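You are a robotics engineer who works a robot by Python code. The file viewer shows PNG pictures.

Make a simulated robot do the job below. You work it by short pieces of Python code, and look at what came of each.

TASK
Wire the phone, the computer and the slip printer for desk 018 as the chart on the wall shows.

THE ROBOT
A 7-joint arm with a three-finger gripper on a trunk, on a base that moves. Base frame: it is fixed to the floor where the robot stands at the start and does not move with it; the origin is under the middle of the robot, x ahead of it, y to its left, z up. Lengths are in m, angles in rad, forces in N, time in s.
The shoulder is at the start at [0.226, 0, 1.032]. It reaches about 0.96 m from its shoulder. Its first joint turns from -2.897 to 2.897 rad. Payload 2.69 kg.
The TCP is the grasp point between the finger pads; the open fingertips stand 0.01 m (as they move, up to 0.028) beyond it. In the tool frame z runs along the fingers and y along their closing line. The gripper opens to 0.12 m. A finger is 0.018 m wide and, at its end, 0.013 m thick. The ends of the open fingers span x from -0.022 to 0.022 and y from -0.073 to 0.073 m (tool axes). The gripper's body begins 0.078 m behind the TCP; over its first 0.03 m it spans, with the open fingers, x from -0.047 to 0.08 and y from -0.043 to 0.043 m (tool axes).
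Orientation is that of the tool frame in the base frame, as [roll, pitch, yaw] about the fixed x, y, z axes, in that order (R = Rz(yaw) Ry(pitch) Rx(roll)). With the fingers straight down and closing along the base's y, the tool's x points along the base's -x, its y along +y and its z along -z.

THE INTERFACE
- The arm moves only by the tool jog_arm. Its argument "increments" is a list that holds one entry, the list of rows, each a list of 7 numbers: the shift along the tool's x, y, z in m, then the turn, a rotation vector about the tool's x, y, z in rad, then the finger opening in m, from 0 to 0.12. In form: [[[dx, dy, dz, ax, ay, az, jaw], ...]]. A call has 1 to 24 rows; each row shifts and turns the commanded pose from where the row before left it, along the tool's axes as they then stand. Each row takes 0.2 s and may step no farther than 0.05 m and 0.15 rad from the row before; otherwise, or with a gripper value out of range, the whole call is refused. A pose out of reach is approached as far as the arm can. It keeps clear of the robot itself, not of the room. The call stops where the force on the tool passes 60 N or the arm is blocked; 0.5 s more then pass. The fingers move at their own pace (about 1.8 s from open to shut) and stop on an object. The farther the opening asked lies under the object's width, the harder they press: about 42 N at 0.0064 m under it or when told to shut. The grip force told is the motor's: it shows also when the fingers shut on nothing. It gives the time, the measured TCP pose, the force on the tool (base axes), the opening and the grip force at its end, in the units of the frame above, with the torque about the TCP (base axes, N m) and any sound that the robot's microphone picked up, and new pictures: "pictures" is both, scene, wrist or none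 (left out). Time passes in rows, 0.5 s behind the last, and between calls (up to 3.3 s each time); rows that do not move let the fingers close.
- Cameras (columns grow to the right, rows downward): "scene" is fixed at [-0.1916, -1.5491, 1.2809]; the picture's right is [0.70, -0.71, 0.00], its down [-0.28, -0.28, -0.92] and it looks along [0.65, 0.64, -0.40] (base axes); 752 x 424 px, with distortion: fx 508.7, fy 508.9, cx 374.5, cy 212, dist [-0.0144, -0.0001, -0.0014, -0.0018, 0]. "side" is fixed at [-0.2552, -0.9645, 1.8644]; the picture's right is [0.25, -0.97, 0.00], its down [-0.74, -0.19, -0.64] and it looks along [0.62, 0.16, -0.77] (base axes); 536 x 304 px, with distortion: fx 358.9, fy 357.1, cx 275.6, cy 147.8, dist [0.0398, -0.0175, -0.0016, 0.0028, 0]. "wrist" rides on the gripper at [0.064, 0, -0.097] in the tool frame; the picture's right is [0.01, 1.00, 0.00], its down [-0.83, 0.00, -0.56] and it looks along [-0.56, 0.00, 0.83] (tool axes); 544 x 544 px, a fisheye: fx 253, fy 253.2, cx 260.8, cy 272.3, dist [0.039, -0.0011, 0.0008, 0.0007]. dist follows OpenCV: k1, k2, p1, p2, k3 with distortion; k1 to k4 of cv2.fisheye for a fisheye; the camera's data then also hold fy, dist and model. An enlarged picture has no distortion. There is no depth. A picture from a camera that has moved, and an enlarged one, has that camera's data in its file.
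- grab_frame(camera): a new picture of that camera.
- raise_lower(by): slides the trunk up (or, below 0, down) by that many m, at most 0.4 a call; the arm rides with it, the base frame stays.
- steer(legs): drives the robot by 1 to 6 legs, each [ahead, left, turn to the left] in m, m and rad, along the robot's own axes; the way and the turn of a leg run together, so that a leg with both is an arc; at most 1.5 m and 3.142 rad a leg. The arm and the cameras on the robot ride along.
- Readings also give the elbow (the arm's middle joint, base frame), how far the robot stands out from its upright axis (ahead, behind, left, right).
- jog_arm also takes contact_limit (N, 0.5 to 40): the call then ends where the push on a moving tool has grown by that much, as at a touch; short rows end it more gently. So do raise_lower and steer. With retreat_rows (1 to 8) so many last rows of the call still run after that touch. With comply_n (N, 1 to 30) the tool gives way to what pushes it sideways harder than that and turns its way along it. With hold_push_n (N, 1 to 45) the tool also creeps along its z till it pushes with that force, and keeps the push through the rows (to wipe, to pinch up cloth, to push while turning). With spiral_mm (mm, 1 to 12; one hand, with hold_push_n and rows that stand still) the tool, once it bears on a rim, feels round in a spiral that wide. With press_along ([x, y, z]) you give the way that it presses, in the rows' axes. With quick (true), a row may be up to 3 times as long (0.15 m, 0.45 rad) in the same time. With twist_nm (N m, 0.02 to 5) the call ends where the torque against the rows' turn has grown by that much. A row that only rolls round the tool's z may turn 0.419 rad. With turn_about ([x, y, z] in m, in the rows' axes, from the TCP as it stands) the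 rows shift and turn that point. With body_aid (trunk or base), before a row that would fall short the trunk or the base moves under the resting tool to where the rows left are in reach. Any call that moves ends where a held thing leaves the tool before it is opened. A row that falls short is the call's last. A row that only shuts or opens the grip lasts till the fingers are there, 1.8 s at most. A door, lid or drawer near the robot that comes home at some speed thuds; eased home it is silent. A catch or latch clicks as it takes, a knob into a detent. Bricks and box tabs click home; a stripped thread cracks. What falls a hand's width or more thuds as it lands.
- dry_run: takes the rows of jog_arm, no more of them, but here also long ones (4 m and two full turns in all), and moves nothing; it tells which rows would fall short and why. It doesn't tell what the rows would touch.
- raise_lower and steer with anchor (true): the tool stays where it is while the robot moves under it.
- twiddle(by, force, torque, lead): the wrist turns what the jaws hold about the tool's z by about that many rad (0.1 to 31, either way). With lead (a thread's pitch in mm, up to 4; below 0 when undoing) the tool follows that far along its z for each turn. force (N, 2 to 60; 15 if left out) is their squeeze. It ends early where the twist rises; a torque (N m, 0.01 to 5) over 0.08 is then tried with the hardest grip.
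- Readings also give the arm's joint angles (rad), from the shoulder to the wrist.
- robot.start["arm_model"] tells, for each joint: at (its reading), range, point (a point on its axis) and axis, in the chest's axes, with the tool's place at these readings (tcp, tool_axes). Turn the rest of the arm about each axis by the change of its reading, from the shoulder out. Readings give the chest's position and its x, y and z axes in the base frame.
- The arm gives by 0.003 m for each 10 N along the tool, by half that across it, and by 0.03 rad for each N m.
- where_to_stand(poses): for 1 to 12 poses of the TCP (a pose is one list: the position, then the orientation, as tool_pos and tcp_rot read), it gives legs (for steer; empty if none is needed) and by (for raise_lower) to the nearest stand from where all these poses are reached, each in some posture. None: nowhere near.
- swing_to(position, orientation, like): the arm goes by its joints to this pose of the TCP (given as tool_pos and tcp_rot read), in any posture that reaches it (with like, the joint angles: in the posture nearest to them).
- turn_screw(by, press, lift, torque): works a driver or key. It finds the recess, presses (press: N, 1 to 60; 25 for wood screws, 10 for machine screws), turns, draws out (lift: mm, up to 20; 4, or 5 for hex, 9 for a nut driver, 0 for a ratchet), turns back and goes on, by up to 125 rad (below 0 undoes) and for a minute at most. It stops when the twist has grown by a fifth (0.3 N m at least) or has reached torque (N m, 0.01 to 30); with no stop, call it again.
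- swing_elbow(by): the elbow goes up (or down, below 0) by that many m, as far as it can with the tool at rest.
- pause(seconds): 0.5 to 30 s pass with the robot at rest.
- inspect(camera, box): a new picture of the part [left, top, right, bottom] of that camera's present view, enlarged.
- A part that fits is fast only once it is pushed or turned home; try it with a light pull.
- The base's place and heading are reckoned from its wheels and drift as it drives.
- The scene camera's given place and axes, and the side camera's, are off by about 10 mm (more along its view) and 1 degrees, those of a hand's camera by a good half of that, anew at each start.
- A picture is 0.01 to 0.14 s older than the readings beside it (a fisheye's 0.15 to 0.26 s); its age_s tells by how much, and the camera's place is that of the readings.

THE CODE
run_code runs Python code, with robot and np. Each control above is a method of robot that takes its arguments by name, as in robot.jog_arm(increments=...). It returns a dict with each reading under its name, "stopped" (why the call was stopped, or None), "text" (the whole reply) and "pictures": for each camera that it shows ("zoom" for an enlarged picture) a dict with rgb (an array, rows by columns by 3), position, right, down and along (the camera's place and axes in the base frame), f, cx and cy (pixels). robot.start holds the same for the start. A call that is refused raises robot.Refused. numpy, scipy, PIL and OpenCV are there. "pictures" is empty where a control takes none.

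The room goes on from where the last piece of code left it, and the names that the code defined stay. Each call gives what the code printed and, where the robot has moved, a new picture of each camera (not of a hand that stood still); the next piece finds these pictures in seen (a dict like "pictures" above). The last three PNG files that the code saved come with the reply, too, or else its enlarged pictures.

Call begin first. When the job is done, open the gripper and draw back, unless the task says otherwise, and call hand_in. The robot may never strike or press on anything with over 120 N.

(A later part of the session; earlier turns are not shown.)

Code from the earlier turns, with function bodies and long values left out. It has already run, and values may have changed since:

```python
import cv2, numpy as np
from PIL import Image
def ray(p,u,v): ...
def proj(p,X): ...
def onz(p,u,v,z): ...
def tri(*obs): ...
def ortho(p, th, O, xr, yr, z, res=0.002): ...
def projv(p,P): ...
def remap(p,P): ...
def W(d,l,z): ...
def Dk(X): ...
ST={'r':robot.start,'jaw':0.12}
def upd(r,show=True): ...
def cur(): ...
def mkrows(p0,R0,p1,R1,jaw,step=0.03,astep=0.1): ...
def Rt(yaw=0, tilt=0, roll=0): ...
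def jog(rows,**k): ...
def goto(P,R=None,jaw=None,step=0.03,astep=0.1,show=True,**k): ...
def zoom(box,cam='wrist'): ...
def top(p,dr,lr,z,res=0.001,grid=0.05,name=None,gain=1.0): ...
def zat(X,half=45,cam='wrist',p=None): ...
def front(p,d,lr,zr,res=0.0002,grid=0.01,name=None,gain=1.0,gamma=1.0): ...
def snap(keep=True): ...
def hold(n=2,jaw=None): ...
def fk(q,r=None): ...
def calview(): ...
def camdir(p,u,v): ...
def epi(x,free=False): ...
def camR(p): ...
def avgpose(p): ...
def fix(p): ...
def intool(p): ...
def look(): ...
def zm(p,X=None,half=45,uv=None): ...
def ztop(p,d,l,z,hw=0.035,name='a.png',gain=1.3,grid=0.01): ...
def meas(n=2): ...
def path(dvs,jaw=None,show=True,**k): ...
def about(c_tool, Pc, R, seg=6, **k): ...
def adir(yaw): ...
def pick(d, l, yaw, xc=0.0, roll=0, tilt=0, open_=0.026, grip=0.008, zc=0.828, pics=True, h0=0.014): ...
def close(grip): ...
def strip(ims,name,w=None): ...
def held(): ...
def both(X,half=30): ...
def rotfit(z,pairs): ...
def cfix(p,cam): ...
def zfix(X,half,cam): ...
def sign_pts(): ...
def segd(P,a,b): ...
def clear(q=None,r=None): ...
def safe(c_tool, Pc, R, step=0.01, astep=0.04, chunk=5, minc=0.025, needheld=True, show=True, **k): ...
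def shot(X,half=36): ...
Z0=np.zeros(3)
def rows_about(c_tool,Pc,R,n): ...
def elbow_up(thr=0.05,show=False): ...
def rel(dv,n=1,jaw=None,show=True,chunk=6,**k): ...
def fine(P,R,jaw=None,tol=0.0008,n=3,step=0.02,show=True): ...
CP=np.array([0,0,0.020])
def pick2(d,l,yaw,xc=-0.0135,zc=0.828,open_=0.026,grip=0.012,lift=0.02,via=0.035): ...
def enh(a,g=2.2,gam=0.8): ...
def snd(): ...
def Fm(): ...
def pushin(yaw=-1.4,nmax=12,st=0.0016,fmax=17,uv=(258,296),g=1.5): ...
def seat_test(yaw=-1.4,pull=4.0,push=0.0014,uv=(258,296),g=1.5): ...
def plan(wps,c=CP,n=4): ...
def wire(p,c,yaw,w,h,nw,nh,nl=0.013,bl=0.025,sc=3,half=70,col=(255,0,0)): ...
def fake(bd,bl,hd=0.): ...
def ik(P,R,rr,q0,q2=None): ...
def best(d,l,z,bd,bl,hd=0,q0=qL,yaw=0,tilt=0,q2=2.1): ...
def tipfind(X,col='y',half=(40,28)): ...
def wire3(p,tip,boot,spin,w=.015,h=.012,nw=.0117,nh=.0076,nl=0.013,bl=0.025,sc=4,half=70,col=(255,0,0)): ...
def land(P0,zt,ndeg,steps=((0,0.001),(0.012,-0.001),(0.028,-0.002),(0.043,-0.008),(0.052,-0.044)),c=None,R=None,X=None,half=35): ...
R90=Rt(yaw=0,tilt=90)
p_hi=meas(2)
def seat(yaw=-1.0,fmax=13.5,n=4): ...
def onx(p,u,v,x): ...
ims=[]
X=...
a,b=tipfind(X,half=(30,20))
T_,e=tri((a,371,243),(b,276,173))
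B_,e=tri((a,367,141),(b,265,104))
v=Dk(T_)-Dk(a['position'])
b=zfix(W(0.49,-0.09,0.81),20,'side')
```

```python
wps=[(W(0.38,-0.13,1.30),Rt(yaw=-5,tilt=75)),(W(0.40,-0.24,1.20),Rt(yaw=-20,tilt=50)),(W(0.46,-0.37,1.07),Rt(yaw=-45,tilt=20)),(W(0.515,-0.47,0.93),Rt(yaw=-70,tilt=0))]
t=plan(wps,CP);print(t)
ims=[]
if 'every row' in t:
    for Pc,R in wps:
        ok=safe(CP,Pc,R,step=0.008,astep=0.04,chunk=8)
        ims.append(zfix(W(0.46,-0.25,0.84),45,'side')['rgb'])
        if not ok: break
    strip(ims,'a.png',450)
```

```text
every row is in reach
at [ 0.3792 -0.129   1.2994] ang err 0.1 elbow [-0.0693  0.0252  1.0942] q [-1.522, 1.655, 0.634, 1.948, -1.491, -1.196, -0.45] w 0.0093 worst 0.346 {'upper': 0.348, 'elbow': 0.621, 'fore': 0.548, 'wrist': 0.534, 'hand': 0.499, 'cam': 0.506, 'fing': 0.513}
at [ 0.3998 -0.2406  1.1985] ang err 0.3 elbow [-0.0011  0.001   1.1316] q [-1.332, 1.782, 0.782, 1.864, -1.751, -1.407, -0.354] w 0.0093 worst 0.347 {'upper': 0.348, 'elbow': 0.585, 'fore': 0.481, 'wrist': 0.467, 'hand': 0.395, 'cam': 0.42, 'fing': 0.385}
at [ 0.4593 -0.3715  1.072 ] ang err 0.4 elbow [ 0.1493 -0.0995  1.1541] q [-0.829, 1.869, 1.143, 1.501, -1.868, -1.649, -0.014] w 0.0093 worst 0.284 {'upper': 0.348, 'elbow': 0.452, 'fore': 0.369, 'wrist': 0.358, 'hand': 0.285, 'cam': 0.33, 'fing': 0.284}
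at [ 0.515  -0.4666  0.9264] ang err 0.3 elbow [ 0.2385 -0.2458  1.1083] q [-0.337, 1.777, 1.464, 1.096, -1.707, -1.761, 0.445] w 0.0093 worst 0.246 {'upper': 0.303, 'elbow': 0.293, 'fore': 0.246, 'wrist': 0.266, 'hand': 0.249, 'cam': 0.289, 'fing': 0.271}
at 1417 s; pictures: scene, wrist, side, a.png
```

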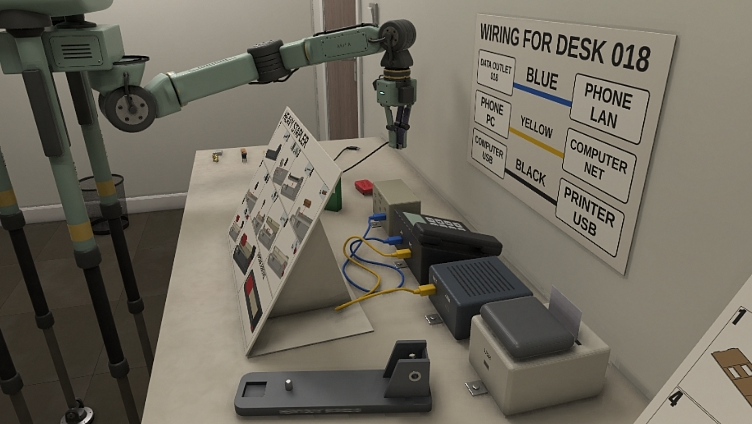

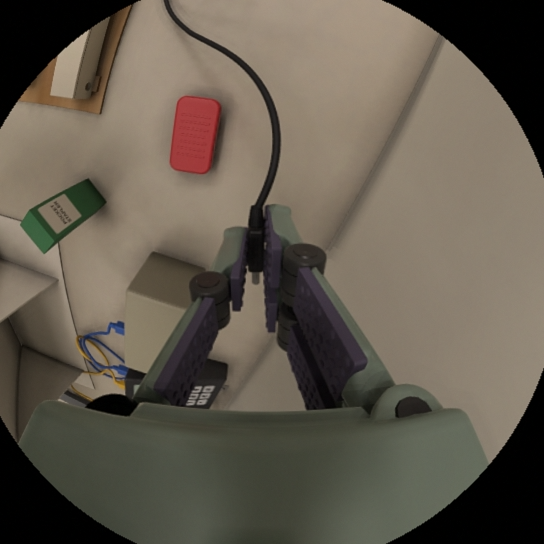

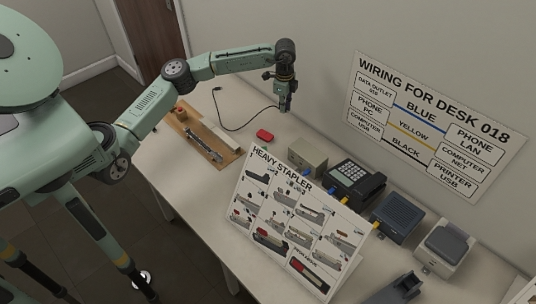

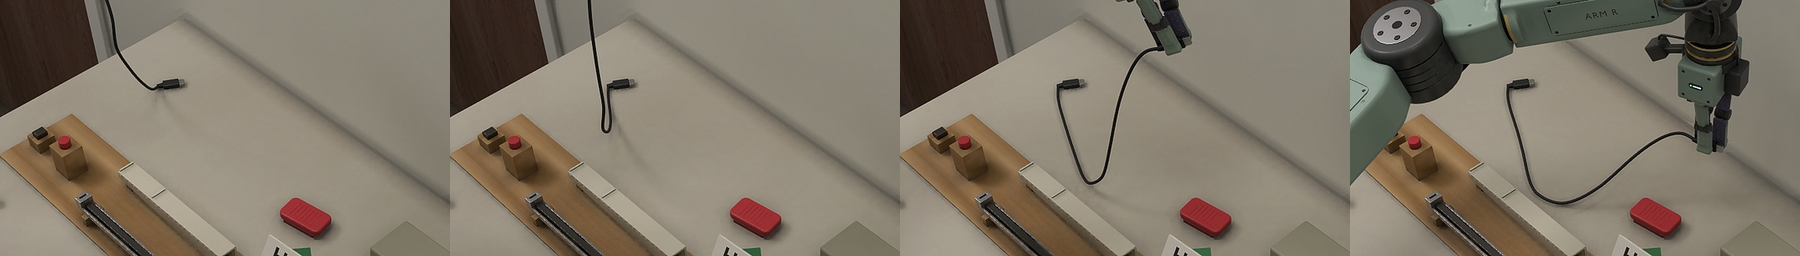

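```python
ok=safe(CP,W(0.52,-0.50,0.86),Rt(yaw=-72),step=0.008)
ok=safe(CP,W(0.52,-0.505,0.822),Rt(yaw=-72),step=0.006)
r=rel([0,0,-0.02],12,contact_limit=3.0)
hold(1,0.026);hold(4)
rel([0,0,0.07],7)
ok=safe(Z0,W(0.47,-0.30,0.93),Rt(yaw=-45),step=0.02,needheld=False)
p=fine(W(0.478,-0.09,0.87),Rt(yaw=-25),n=2,step=0.015)
ztop(p,0.49,-0.093,0.813,0.035,'a.png')
```

```text
at [ 0.5186 -0.5028  0.8616] ang err 0.4 elbow [ 0.249  -0.2653  1.0765] q [-0.281, 1.695, 1.522, 1.105, -1.653, -1.665, 0.433] w 0.0093 worst 0.215 {'upper': 0.286, 'elbow': 0.273, 'fore': 0.215, 'wrist': 0.235, 'hand': 0.236, 'cam': 0.277, 'fing': 0.273}
at [ 0.5214 -0.5041  0.8227] ang err 0.1 elbow [ 0.253  -0.2654  1.0595] q [-0.276, 1.642, 1.559, 1.103, -1.628, -1.616, 0.433] w 0.0093 worst 0.214 {'upper': 0.283, 'elbow': 0.27, 'fore': 0.214, 'wrist': 0.234, 'hand': 0.239, 'cam': 0.288, 'fing': 0.27}
t 1425.2 stop stopped in row 3: the force on the tool changed by as much as was asked; the commanded pose now lies on the row's line, as far along as the tool got desk [ 0.5194 -0.5044  0.8296] F [0.1711 0.6861 0.8   ] w 0.0093 ff 29.4
   clear ('fore', 0.214)
t 1428.9 stop None desk [ 0.5204 -0.5038  0.899 ] F [0.4966 1.1151 0.4   ] w 0.026 ff 0.0
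   clear ('fore', 0.217)
at [ 0.4703 -0.2996  0.9311] ang err 0.3 elbow [ 0.1719 -0.104   1.1011] q [-0.773, 1.747, 1.433, 1.421, -1.731, -1.735, 0.12] w 0.026 worst 0.264 {'upper': 0.349, 'elbow': 0.436, 'fore': 0.348, 'wrist': 0.336, 'hand': 0.328, 'cam': 0.368, 'fing': 0.351}
fine [ 0.4777 -0.0894  0.8706] err [ 0.3147 -0.5847 -0.5905] [ 0.1541 -0.1376  0.0785] F [-0.0205 -0.1406  0.18  ] w 0.026 ('upper', 0.348)
at 1439 s; pictures: scene, wrist, side, a.png
```

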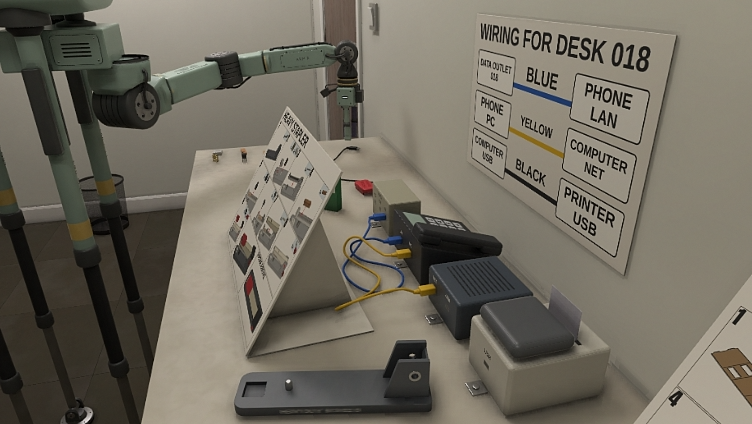

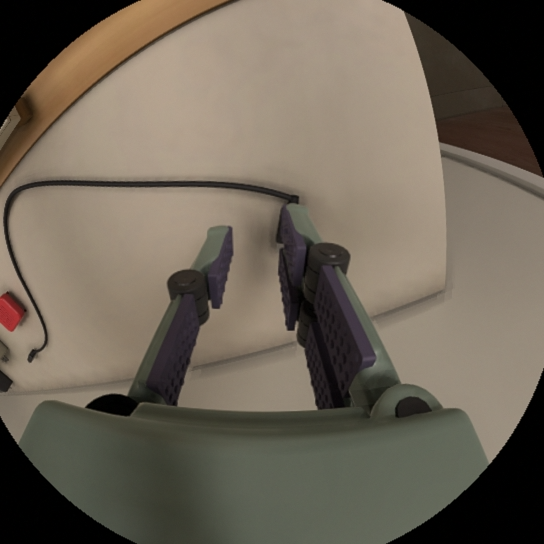

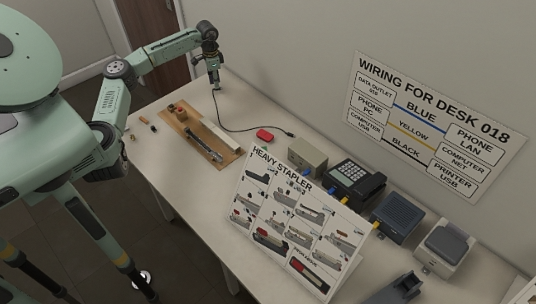

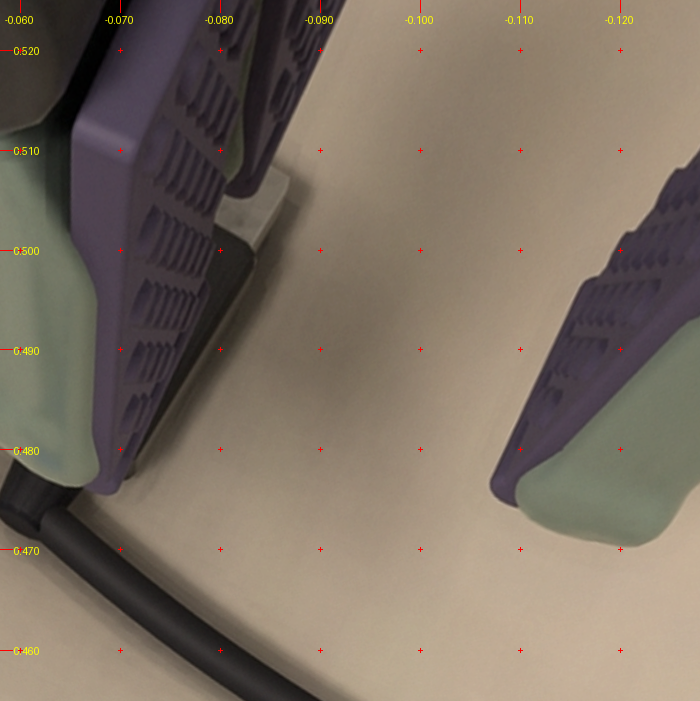

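```python
T=np.array([0.4925,-0.0715,0])-0.012*adir(-29)
p=fine(W(T[0],T[1],0.85),Rt(yaw=-29),n=3,step=0.008)
im=ztop(p,0.492,-0.072,0.813,0.03,'a.png')
Image.fromarray(enh(np.array(Image.open('a.png').convert('RGB')),1.5)).save('a.png')
Image.fromarray(enh(zm(p,uv=(261,235),half=60)['rgb'],1.8)).save('b.png')
```

```text
fine [ 0.4826 -0.0654  0.8501] err [-0.6435 -0.2359 -0.1355] [-0.0575 -0.1906  0.1802] F [ 0.2573 -0.137  -0.06  ] w 0.026 ('upper', 0.35)
at 1441 s; pictures: scene, wrist, side, a.png, b.png
```

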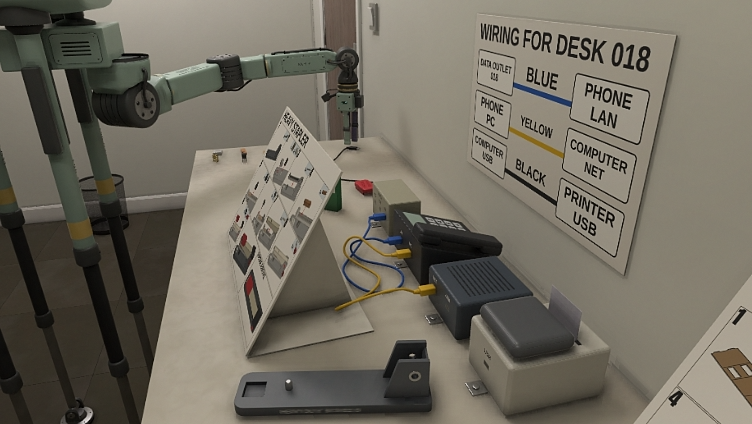

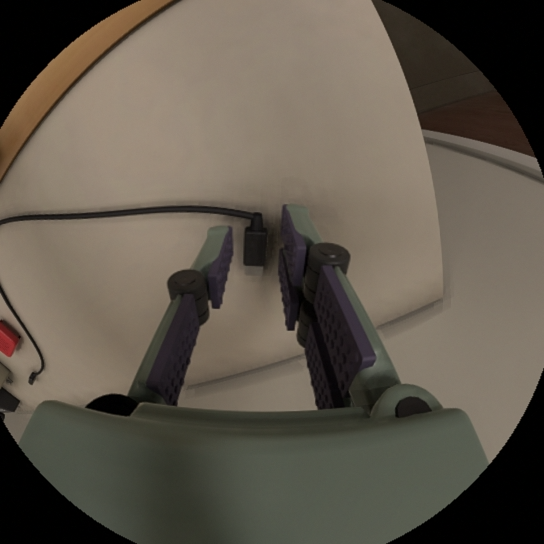

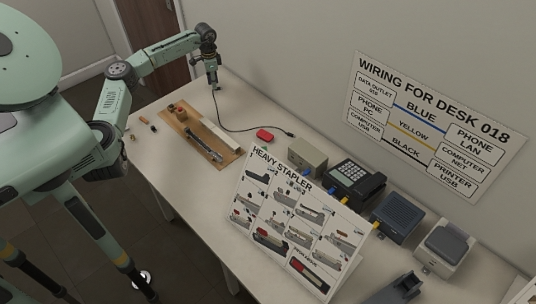

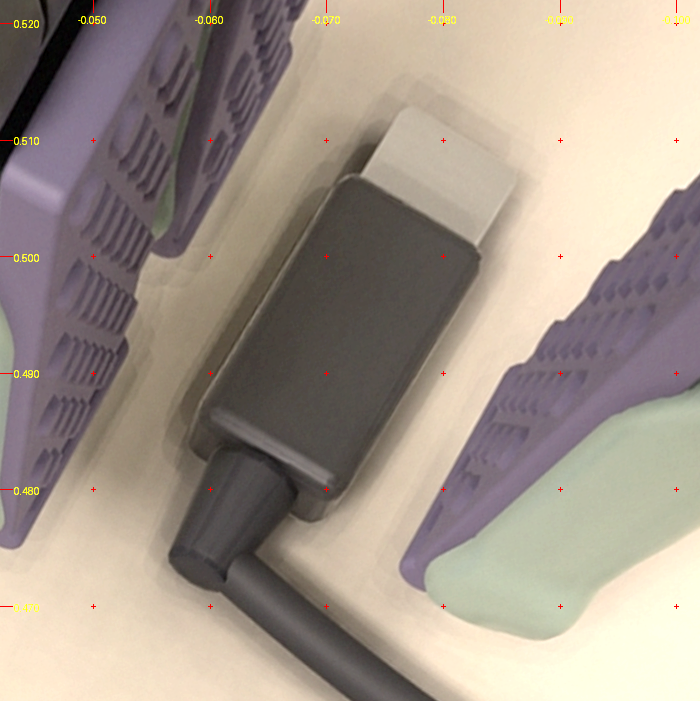

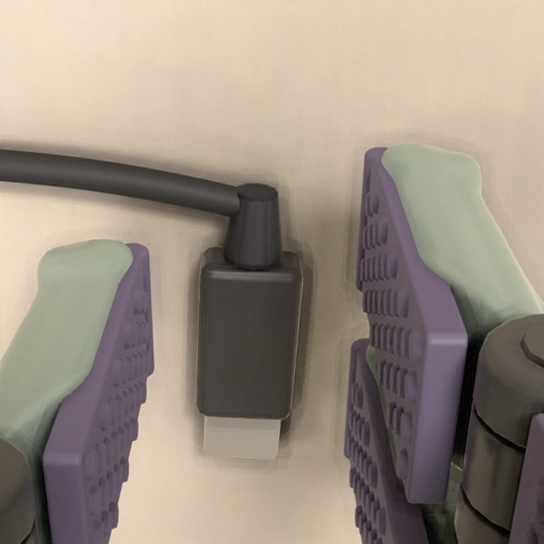

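```python
def pick3(d,l,yaw,xc=-0.012,open_=0.021,grip=0.0115,push=3.5,lift=0.012,g=1.8):
    R=Rt(yaw=yaw);T=np.array([d,l,0.])+xc*adir(yaw)
    hold(2,open_)
    p=fine(W(T[0],T[1],0.838),R,step=0.006,tol=0.0006,n=4);ims=[enh(zm(p,uv=(261,245),half=55)['rgb'],g)]
    r=rel([0,0,-0.015],12,contact_limit=3,chunk=4,show=False);print('touch',Dk(cur()[0]),r['stopped'] is not None)
    elbow_up(0.03)
    r=upd(robot.jog_arm(increments=[[[0,0,0,0,0,0,open_]]*6],hold_push_n=push))
    p=look();ims.append(enh(zm(p,uv=(261,245),half=55)['rgb'],g))
    z=Dk(cur()[0])[2]
    if z<0.8305:
        ST['jaw']=grip;r=upd(robot.jog_arm(increments=[[[0,0,0,0,0,0,grip]]*5],hold_push_n=push))
        p=look();ims.append(enh(zm(p,uv=(261,245),half=55)['rgb'],g))
        elbow_up(0.03)
        rel([0,0,0.005],3,show=False);rel([0,0,lift-0.005],3);p=meas(5);upd(ST['r']);ims.append(enh(zm(p,uv=(261,245),half=55)['rgb'],g))
    strip(ims,'a.png',400)
    return held()
print(pick3(0.4933,-0.0714,-31))
```

```text
fine [ 0.484  -0.0644  0.8374] err [-0.9401 -0.8155  0.5943] [-0.0625  0.3565 -0.5193] F [0.0205 0.0823 0.14  ] w 0.0212 ('upper', 0.35)
touch [ 0.4838 -0.0643  0.8328] True
t 1450.8 stop None desk [ 0.4839 -0.0634  0.8312] F [-0.3947  0.4628  4.    ] w 0.0212 ff 0.1
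False
at 1451 s; pictures: scene, wrist, side, a.png
```

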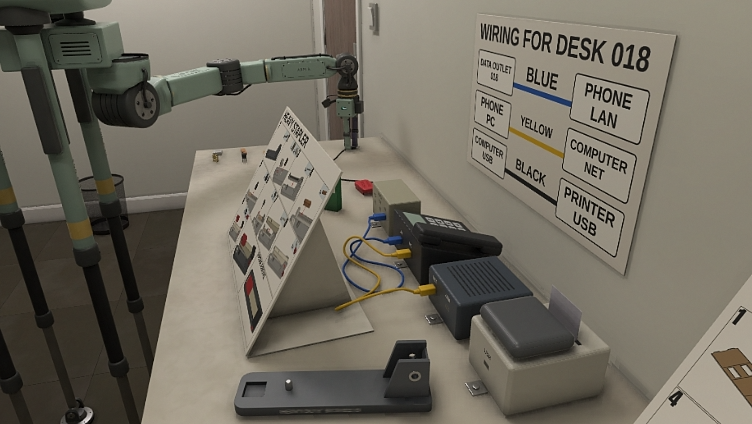

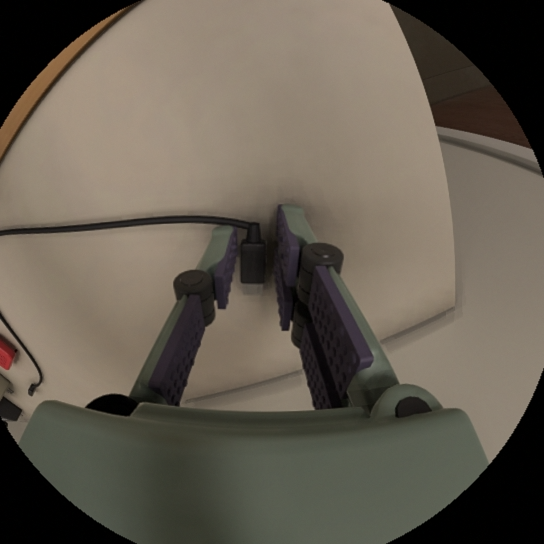

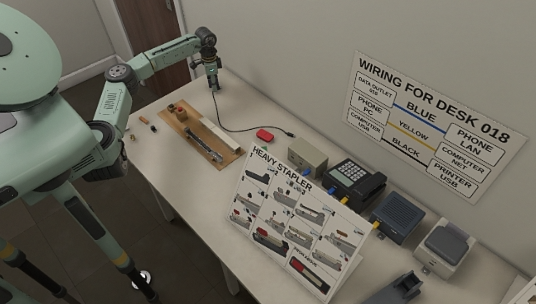

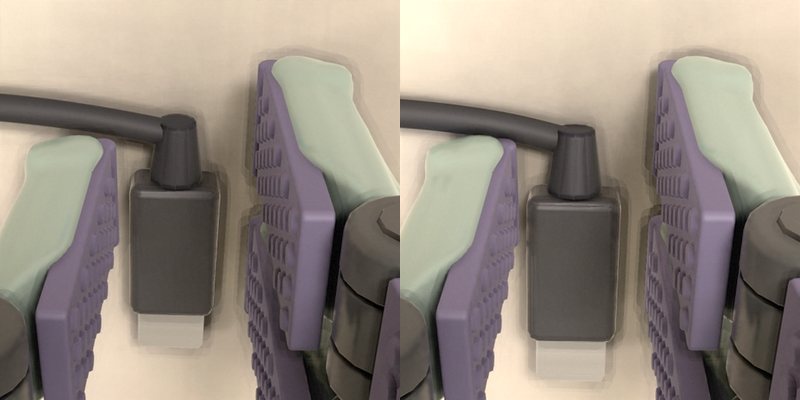

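```python
rel([0,0,0.006],2)
R=Rt(yaw=-31);T=np.array([0.4933,-0.0714,0])-0.0095*adir(-31)-0.0008*adir(59)
p=fine(W(T[0],T[1],0.837),R,step=0.004,tol=0.0006,n=4);ims=[enh(zm(p,uv=(261,245),half=55)['rgb'],1.8)]
r=rel([0,0,-0.014],12,contact_limit=3,chunk=12)
r=upd(robot.jog_arm(increments=[[[0,0,0,0,0,0,0.021]]*6],hold_push_n=3.5));print(r['wrist_torque'])
p=look();ims.append(enh(zm(p,uv=(261,245),half=55)['rgb'],1.8));strip(ims,'a.png',500)
Image.fromarray(enh(zfix(W(0.49,-0.07,0.815),16,'scene')['rgb'],1.5)).save('b.png')
```

```text
t 1452.2 stop None desk [ 0.4836 -0.064   0.8334] F [-0.0515  0.0857 -0.7   ] w 0.0212 ff 0.1
   clear ('upper', 0.35)
fine [ 0.4847 -0.0665  0.8364] err [ 0.05   -0.7334  0.6451] [ 0.4145 -0.3587  0.2212] F [-0.41    0.2553 -0.08  ] w 0.0212 ('upper', 0.35)
t 1458.6 stop stopped in row 10: the force on the tool changed by as much as was asked; the commanded pose now lies on the row's line, as far along as the tool got desk [ 0.4848 -0.0675  0.8288] F [-0.2575  0.4286 -0.4   ] w 0.0212 ff 0.1
   clear ('upper', 0.35)
t 1460.0 stop None desk [ 0.4851 -0.0664  0.8291] F [-0.7884 -0.8237  3.9   ] w 0.0212 ff 0.0
[0.08, -0.03, -0.02]
at 1460 s; pictures: scene, wrist, side, a.png, b.png
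```

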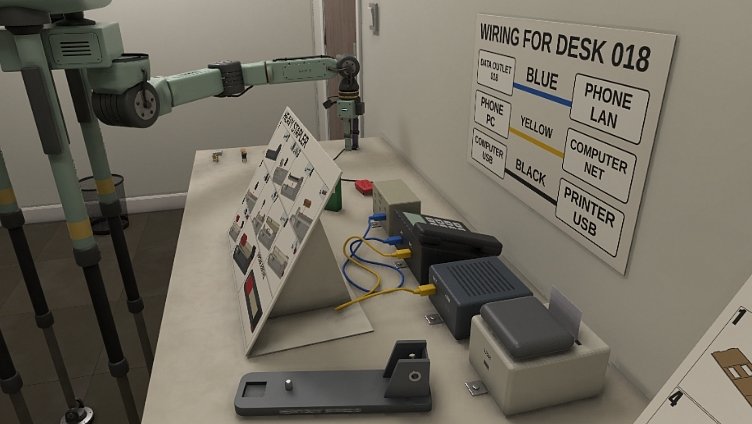

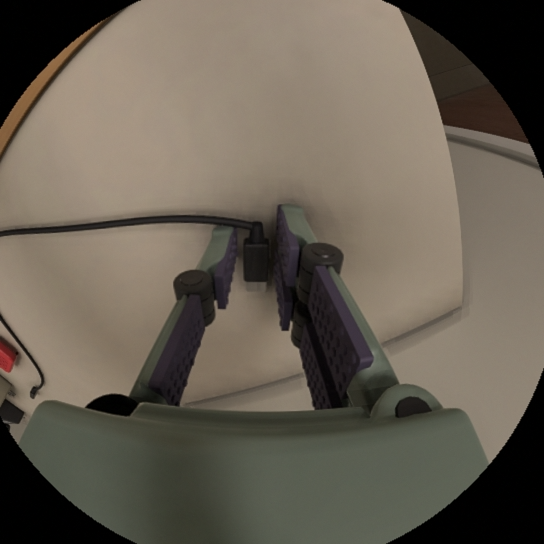

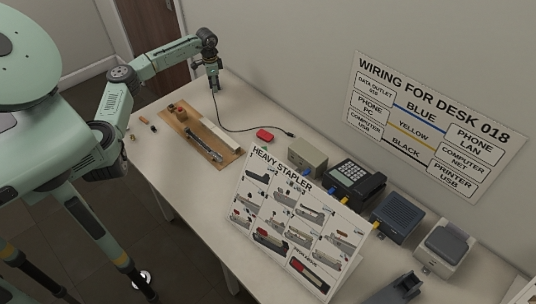

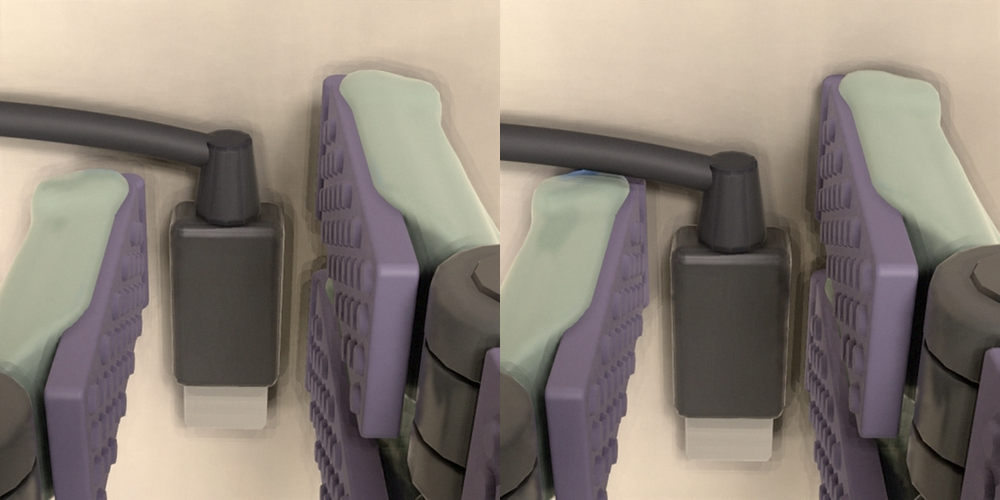

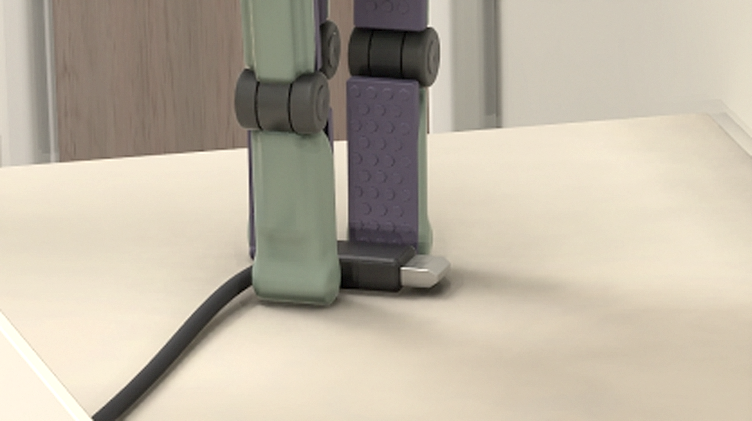

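```python
grip=0.0118;ST['jaw']=grip
r=upd(robot.jog_arm(increments=[[[0,0,0,0,0,0,grip]]*5],hold_push_n=3.5))
p=look();ims=[enh(zm(p,uv=(261,245),half=55)['rgb'],1.8)]
rel([0,0,0.005],3);rel([0,0,0.008],3);p=meas(3);upd(ST['r']);ims.append(enh(zm(p,uv=(261,245),half=55)['rgb'],1.8))
upd(robot.pause(seconds=6));p=meas(2);ims.append(enh(zm(p,uv=(261,245),half=55)['rgb'],1.8))
strip(ims,'a.png',480)
Image.fromarray(enh(zfix(W(0.49,-0.07,0.825),16,'scene')['rgb'],1.5)).save('b.png')
```

```text
t 1461.6 stop None desk [ 0.485  -0.0659  0.8286] F [ 0.7553 -1.0628  3.1   ] w 0.0152 ff 15.7
t 1462.6 stop None desk [ 0.4845 -0.0669  0.8314] F [-0.2748  0.6515 -0.7   ] w 0.0152 ff 14.9
   clear ('upper', 0.35)
t 1463.4 stop None desk [ 0.4854 -0.0669  0.8386] F [0.0342 0.1372 0.1   ] w 0.0152 ff 14.8
   clear ('upper', 0.35)
t 1464.1 stop None desk [ 0.4854 -0.067   0.8384] F [0.3429 0.206  0.1   ] w 0.0152 ff 14.9
t 1470.1 stop None desk [ 0.4854 -0.067   0.8384] F [ 0.   0.  -0.2] w 0.0152 ff 14.8
at 1471 s; pictures: scene, wrist, side, a.png, b.png
```

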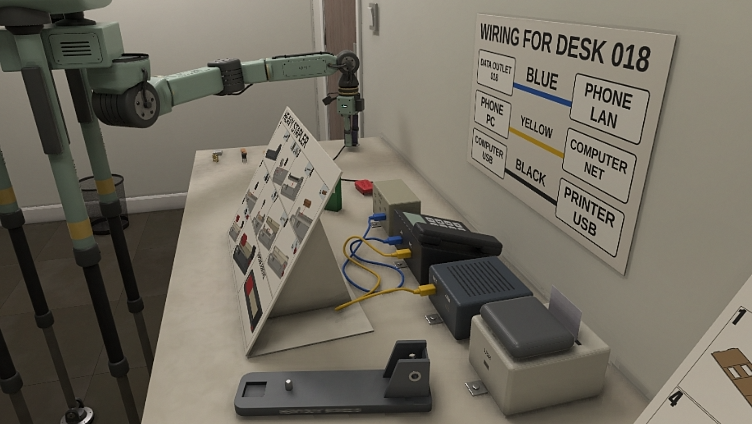

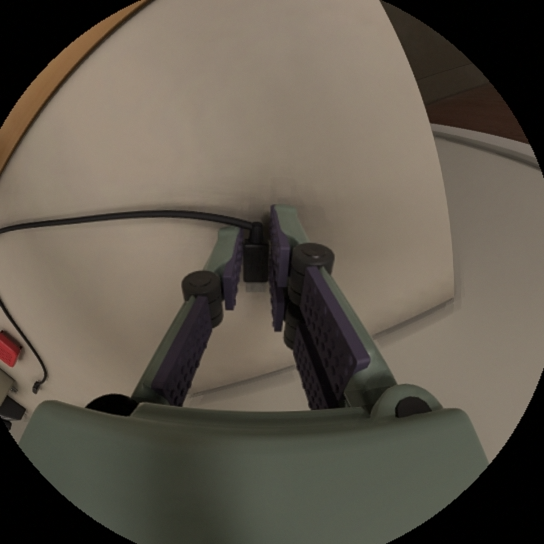

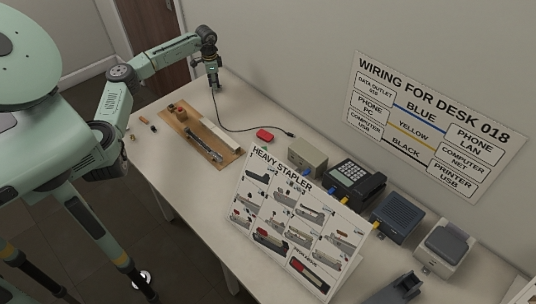

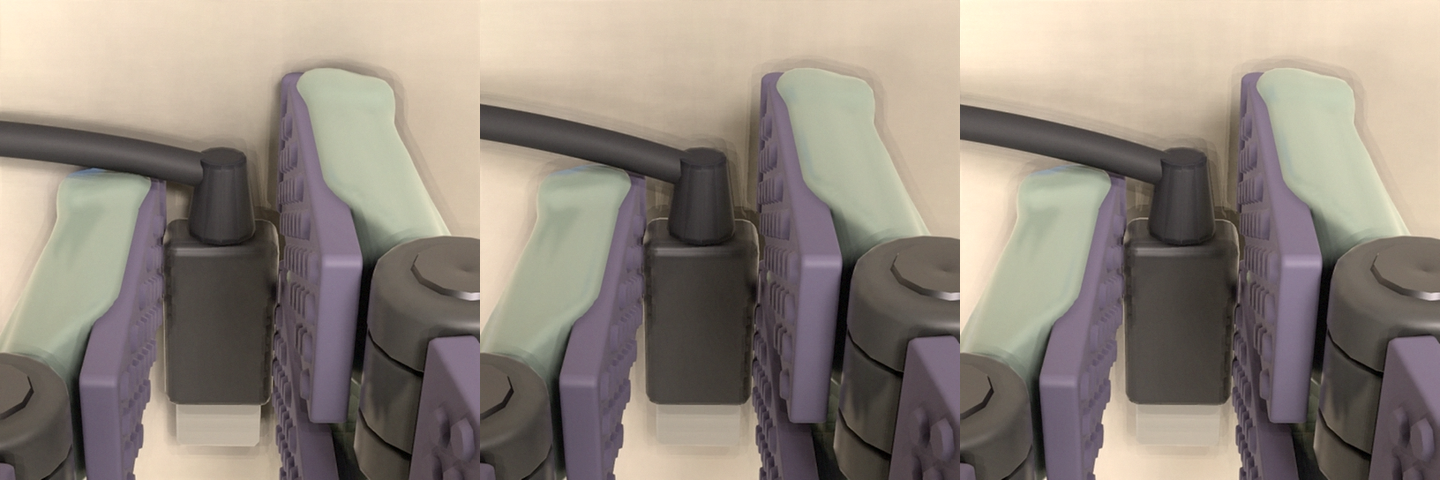

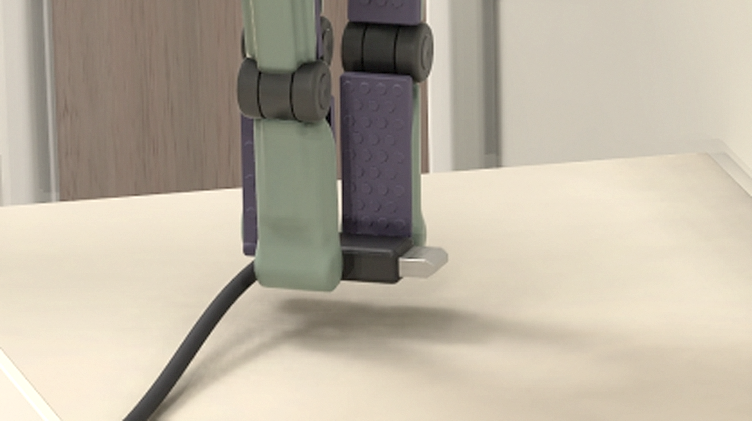

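```python
z0=zm(p,uv=(258,270),half=40)['rgb']
upd(robot.pause(seconds=30));p=meas(2);z1=zm(p,uv=(258,270),half=40)['rgb']
g0=cv2.cvtColor(z0,cv2.COLOR_RGB2GRAY)[300:480,150:370].astype(np.float32);g1=cv2.cvtColor(z1,cv2.COLOR_RGB2GRAY)[300:480,150:370].astype(np.float32)
print('creep px',cv2.phaseCorrelate(g0,g1))
zref=z1
b=zfix(W(0.30,-1.2,0.82),110,'side');top(b,(-0.02,0.62),(-1.55,-0.93),0.806,res=0.0007,name='a.png')
top(p_hi,(0.15,0.62),(-1.55,-0.93),0.806,res=0.0007,name='b.png')
Image.fromarray(robot.grab_frame(camera='side')['pictures']['side']['rgb']).resize((1072,608),Image.LANCZOS).save('c.png')
```

```text
t 1500.6 stop None desk [ 0.4854 -0.067   0.8383] F [0.1538 0.909  0.2   ] w 0.0152 ff 14.8
creep px ((0.013199554938125857, 0.0104276894660984), 1.002545869992103)
at 1501 s; pictures: scene, wrist, side, a.png, b.png, c.png
```

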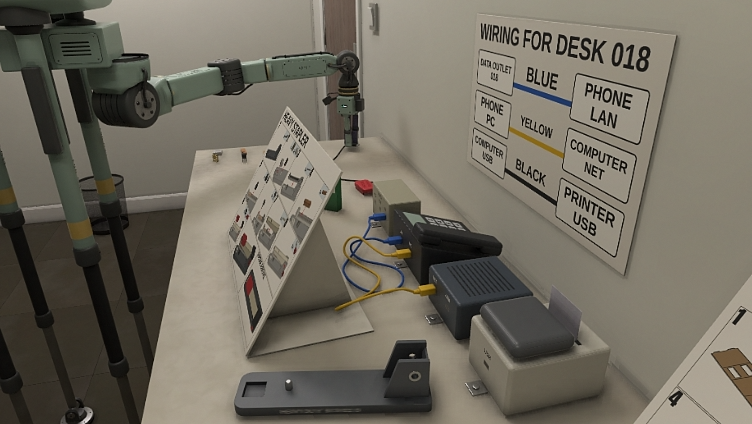

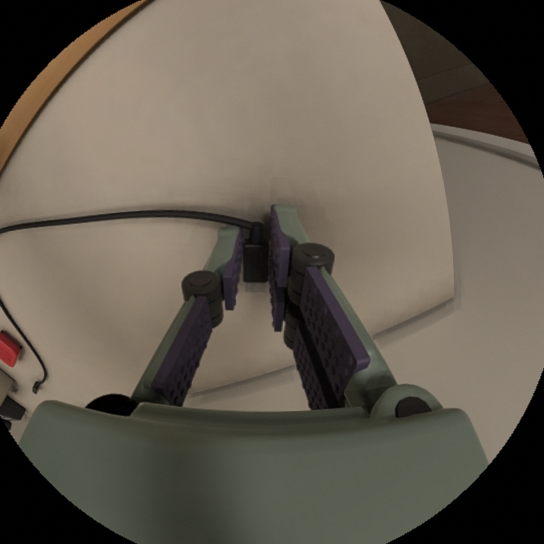

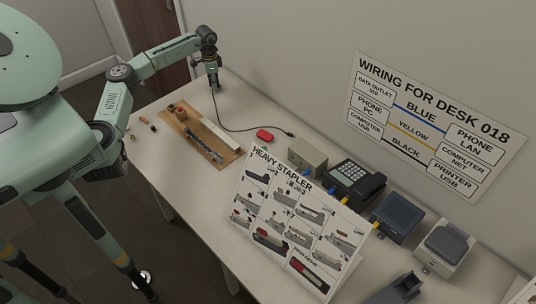

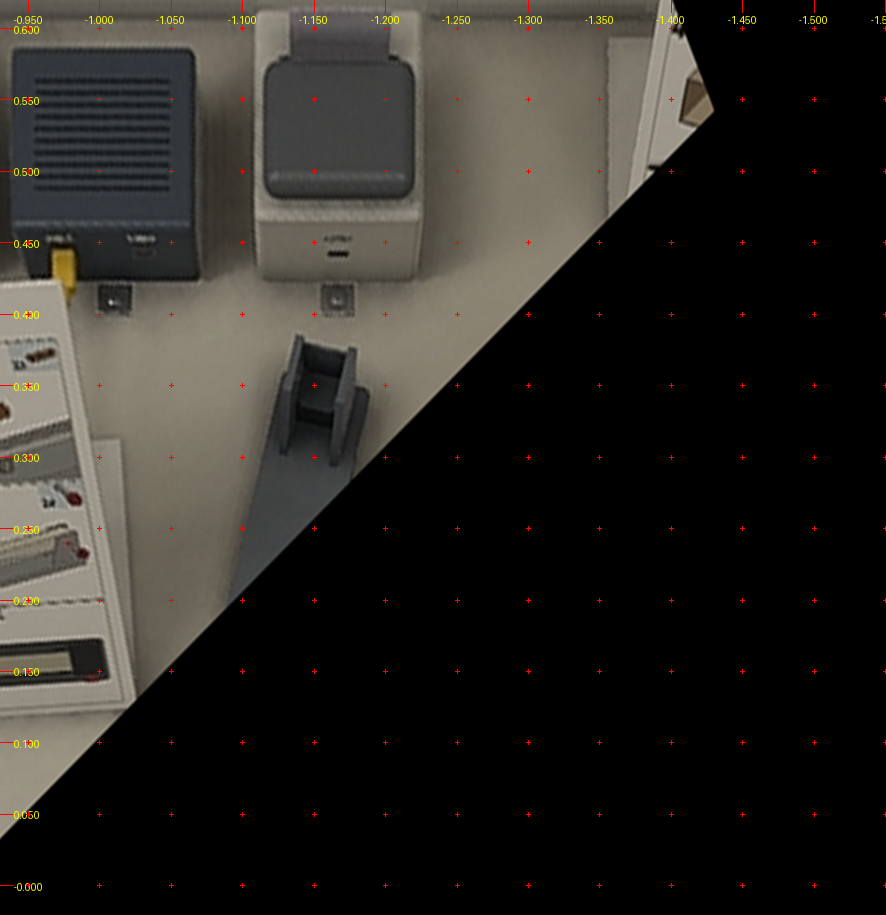

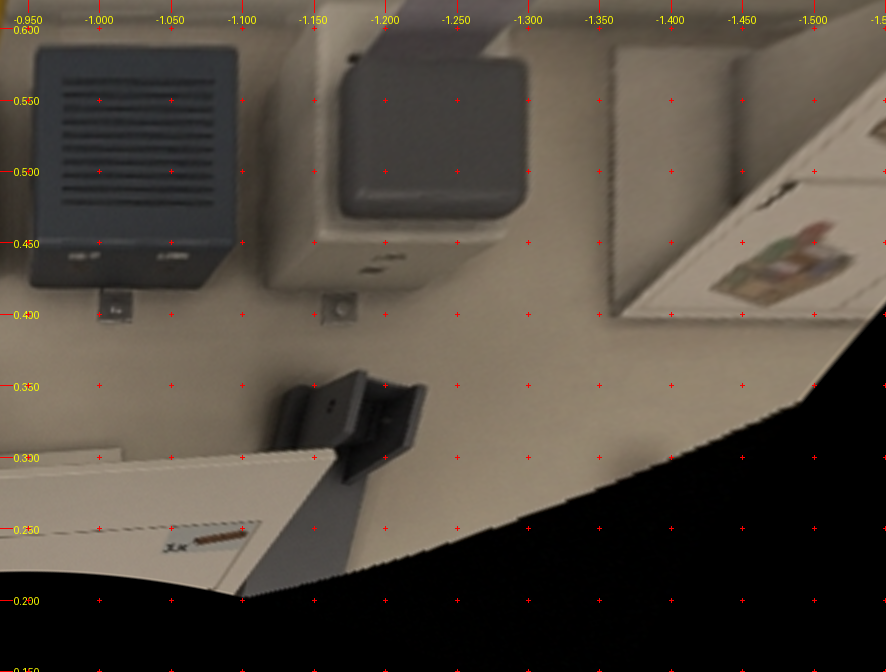

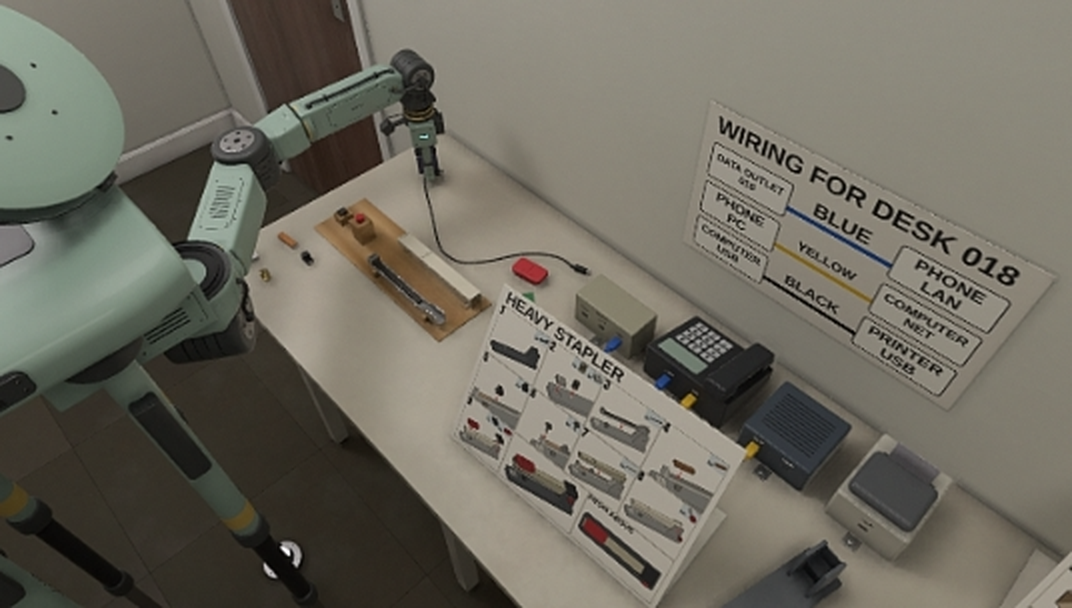

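```python
CP3=np.array([-0.0095,0,0.020])
wps=[(W(0.48,-0.14,0.97),Rt(yaw=-25,tilt=10)),(W(0.485,-0.28,1.15),Rt(yaw=-15,tilt=45)),(W(0.51,-0.43,1.30),Rt(yaw=-10,tilt=75)),(W(0.51,-0.48,1.40),Rt(yaw=-10,tilt=90)),(W(0.41,-0.57,1.52),Rt(yaw=-10,tilt=90)),(W(0.40,-0.60,1.35),Rt(yaw=-10,tilt=90))]
t=plan(wps,CP3);print(t)
def creep():
    p=look();z1=zm(p,uv=(258,270),half=40)['rgb'];return z1
ims=[];ims2=[]
if 'every row' in t:
    for Pc,R in wps[:3]:
        ok=safe(CP3,Pc,R,step=0.008,astep=0.035,chunk=12)
        ims.append(zfix(W(0.46,-0.40,0.86),45,'side')['rgb']);ims2.append(enh(creep(),1.6))
        if not ok: break
    strip(ims,'a.png',500);strip([enh(zref,1.6)]+ims2,'b.png',400)
```

```text
every row is in reach
at [ 0.48   -0.1403  0.9718] ang err 0.1 elbow [ 0.0975 -0.0373  1.098 ] q [-1.052, 1.705, 1.248, 1.363, -1.656, -1.737, 0.089] w 0.0152 worst 0.35 {'upper': 0.35, 'elbow': 0.515, 'fore': 0.488, 'wrist': 0.486, 'hand': 0.468, 'cam': 0.504, 'fing': 0.487}
at [ 0.4837 -0.2794  1.1521] ang err 0.4 elbow [ 0.0854 -0.0324  1.1185] q [-1.086, 1.73, 0.922, 1.784, -1.51, -1.466, -0.48] w 0.0152 worst 0.35 {'upper': 0.35, 'elbow': 0.527, 'fore': 0.415, 'wrist': 0.401, 'hand': 0.358, 'cam': 0.372, 'fing': 0.373}
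at [ 0.5117 -0.4303  1.2974] ang err 0.4 elbow [ 0.1375 -0.1024  1.1788] q [-0.843, 1.922, 0.932, 1.827, -1.051, -1.265, -0.958] w 0.0152 worst 0.286 {'upper': 0.348, 'elbow': 0.459, 'fore': 0.322, 'wrist': 0.308, 'hand': 0.301, 'cam': 0.286, 'fing': 0.327}
at 1521 s; pictures: scene, wrist, side, a.png, b.png
```

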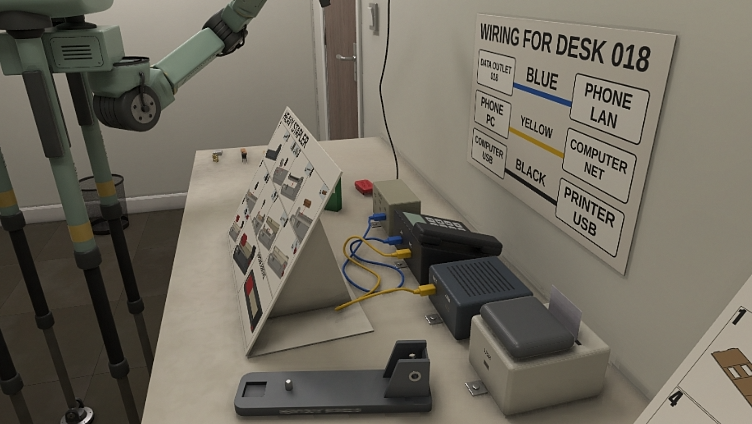

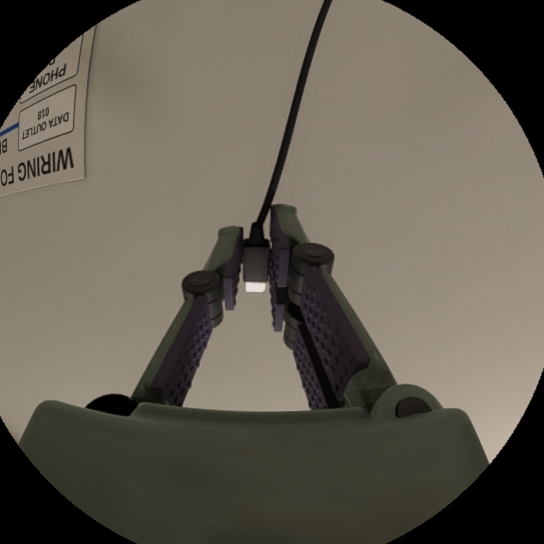

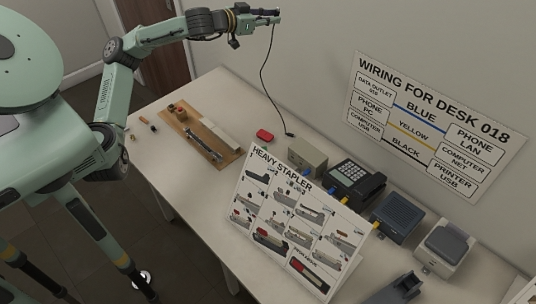

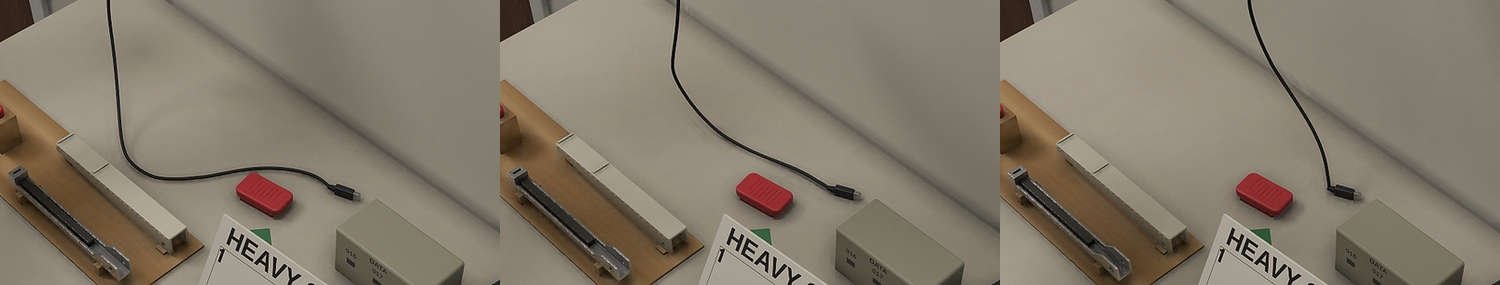

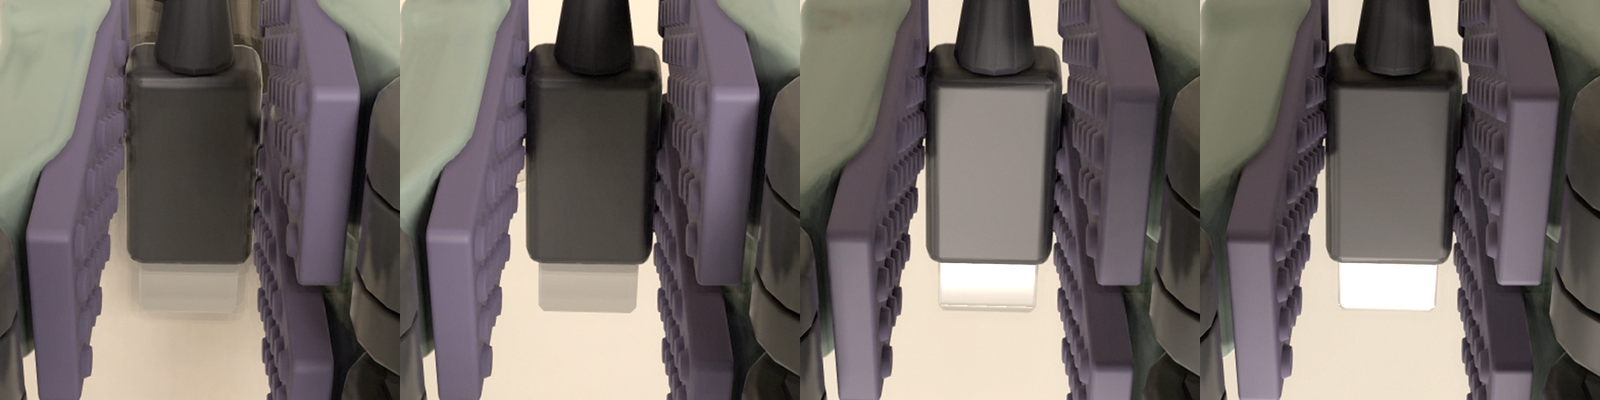

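```python
R90b=Rt(yaw=-10,tilt=90)
for Pc,R,st in [(W(0.515,-0.49,1.40),R90b,0.003),(W(0.51,-0.495,1.53),R90b,0.004),(W(0.40,-0.60,1.53),R90b,0.002)]:
    ok=safe(CP3,Pc,R,step=st,astep=0.03,chunk=12)
    if not ok: break
upd(robot.pause(seconds=10),False)
X=W(0.395,-0.605,0.96);a,b=tipfind(X,half=(30,20))
Image.fromarray(enh(a['rgb'],1.5)).save('b.png');Image.fromarray(enh(b['rgb'],1.4)).save('c.png')
```

```text
at [ 0.5149 -0.491   1.3989] ang err 0.2 elbow [ 0.1913 -0.1688  1.1695] q [-0.576, 1.899, 0.855, 1.709, -0.707, -1.304, -0.937] w 0.0152 worst 0.288 {'upper': 0.347, 'elbow': 0.382, 'fore': 0.309, 'wrist': 0.304, 'hand': 0.309, 'cam': 0.307, 'fing': 0.357}
at [ 0.5111 -0.4933  1.5302] ang err 0.5 elbow [ 0.2071 -0.2764  1.2094] q [-0.234, 2.002, 0.574, 1.264, -0.592, -1.417, -0.527] w 0.0152 worst 0.293 {'upper': 0.304, 'elbow': 0.293, 'fore': 0.317, 'wrist': 0.425, 'hand': 0.43, 'cam': 0.416, 'fing': 0.47}
at [ 0.3978 -0.6011  1.5309] ang err 0.7 elbow [ 0.1983 -0.3524  1.2307] q [0.016, 2.068, 0.632, 1.4, -0.417, -1.712, -0.663] w 0.0152 worst 0.233 {'upper': 0.253, 'elbow': 0.233, 'fore': 0.259, 'wrist': 0.411, 'hand': 0.403, 'cam': 0.37, 'fing': 0.426}
at 1569 s; pictures: scene, wrist, side, b.png, c.png
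```

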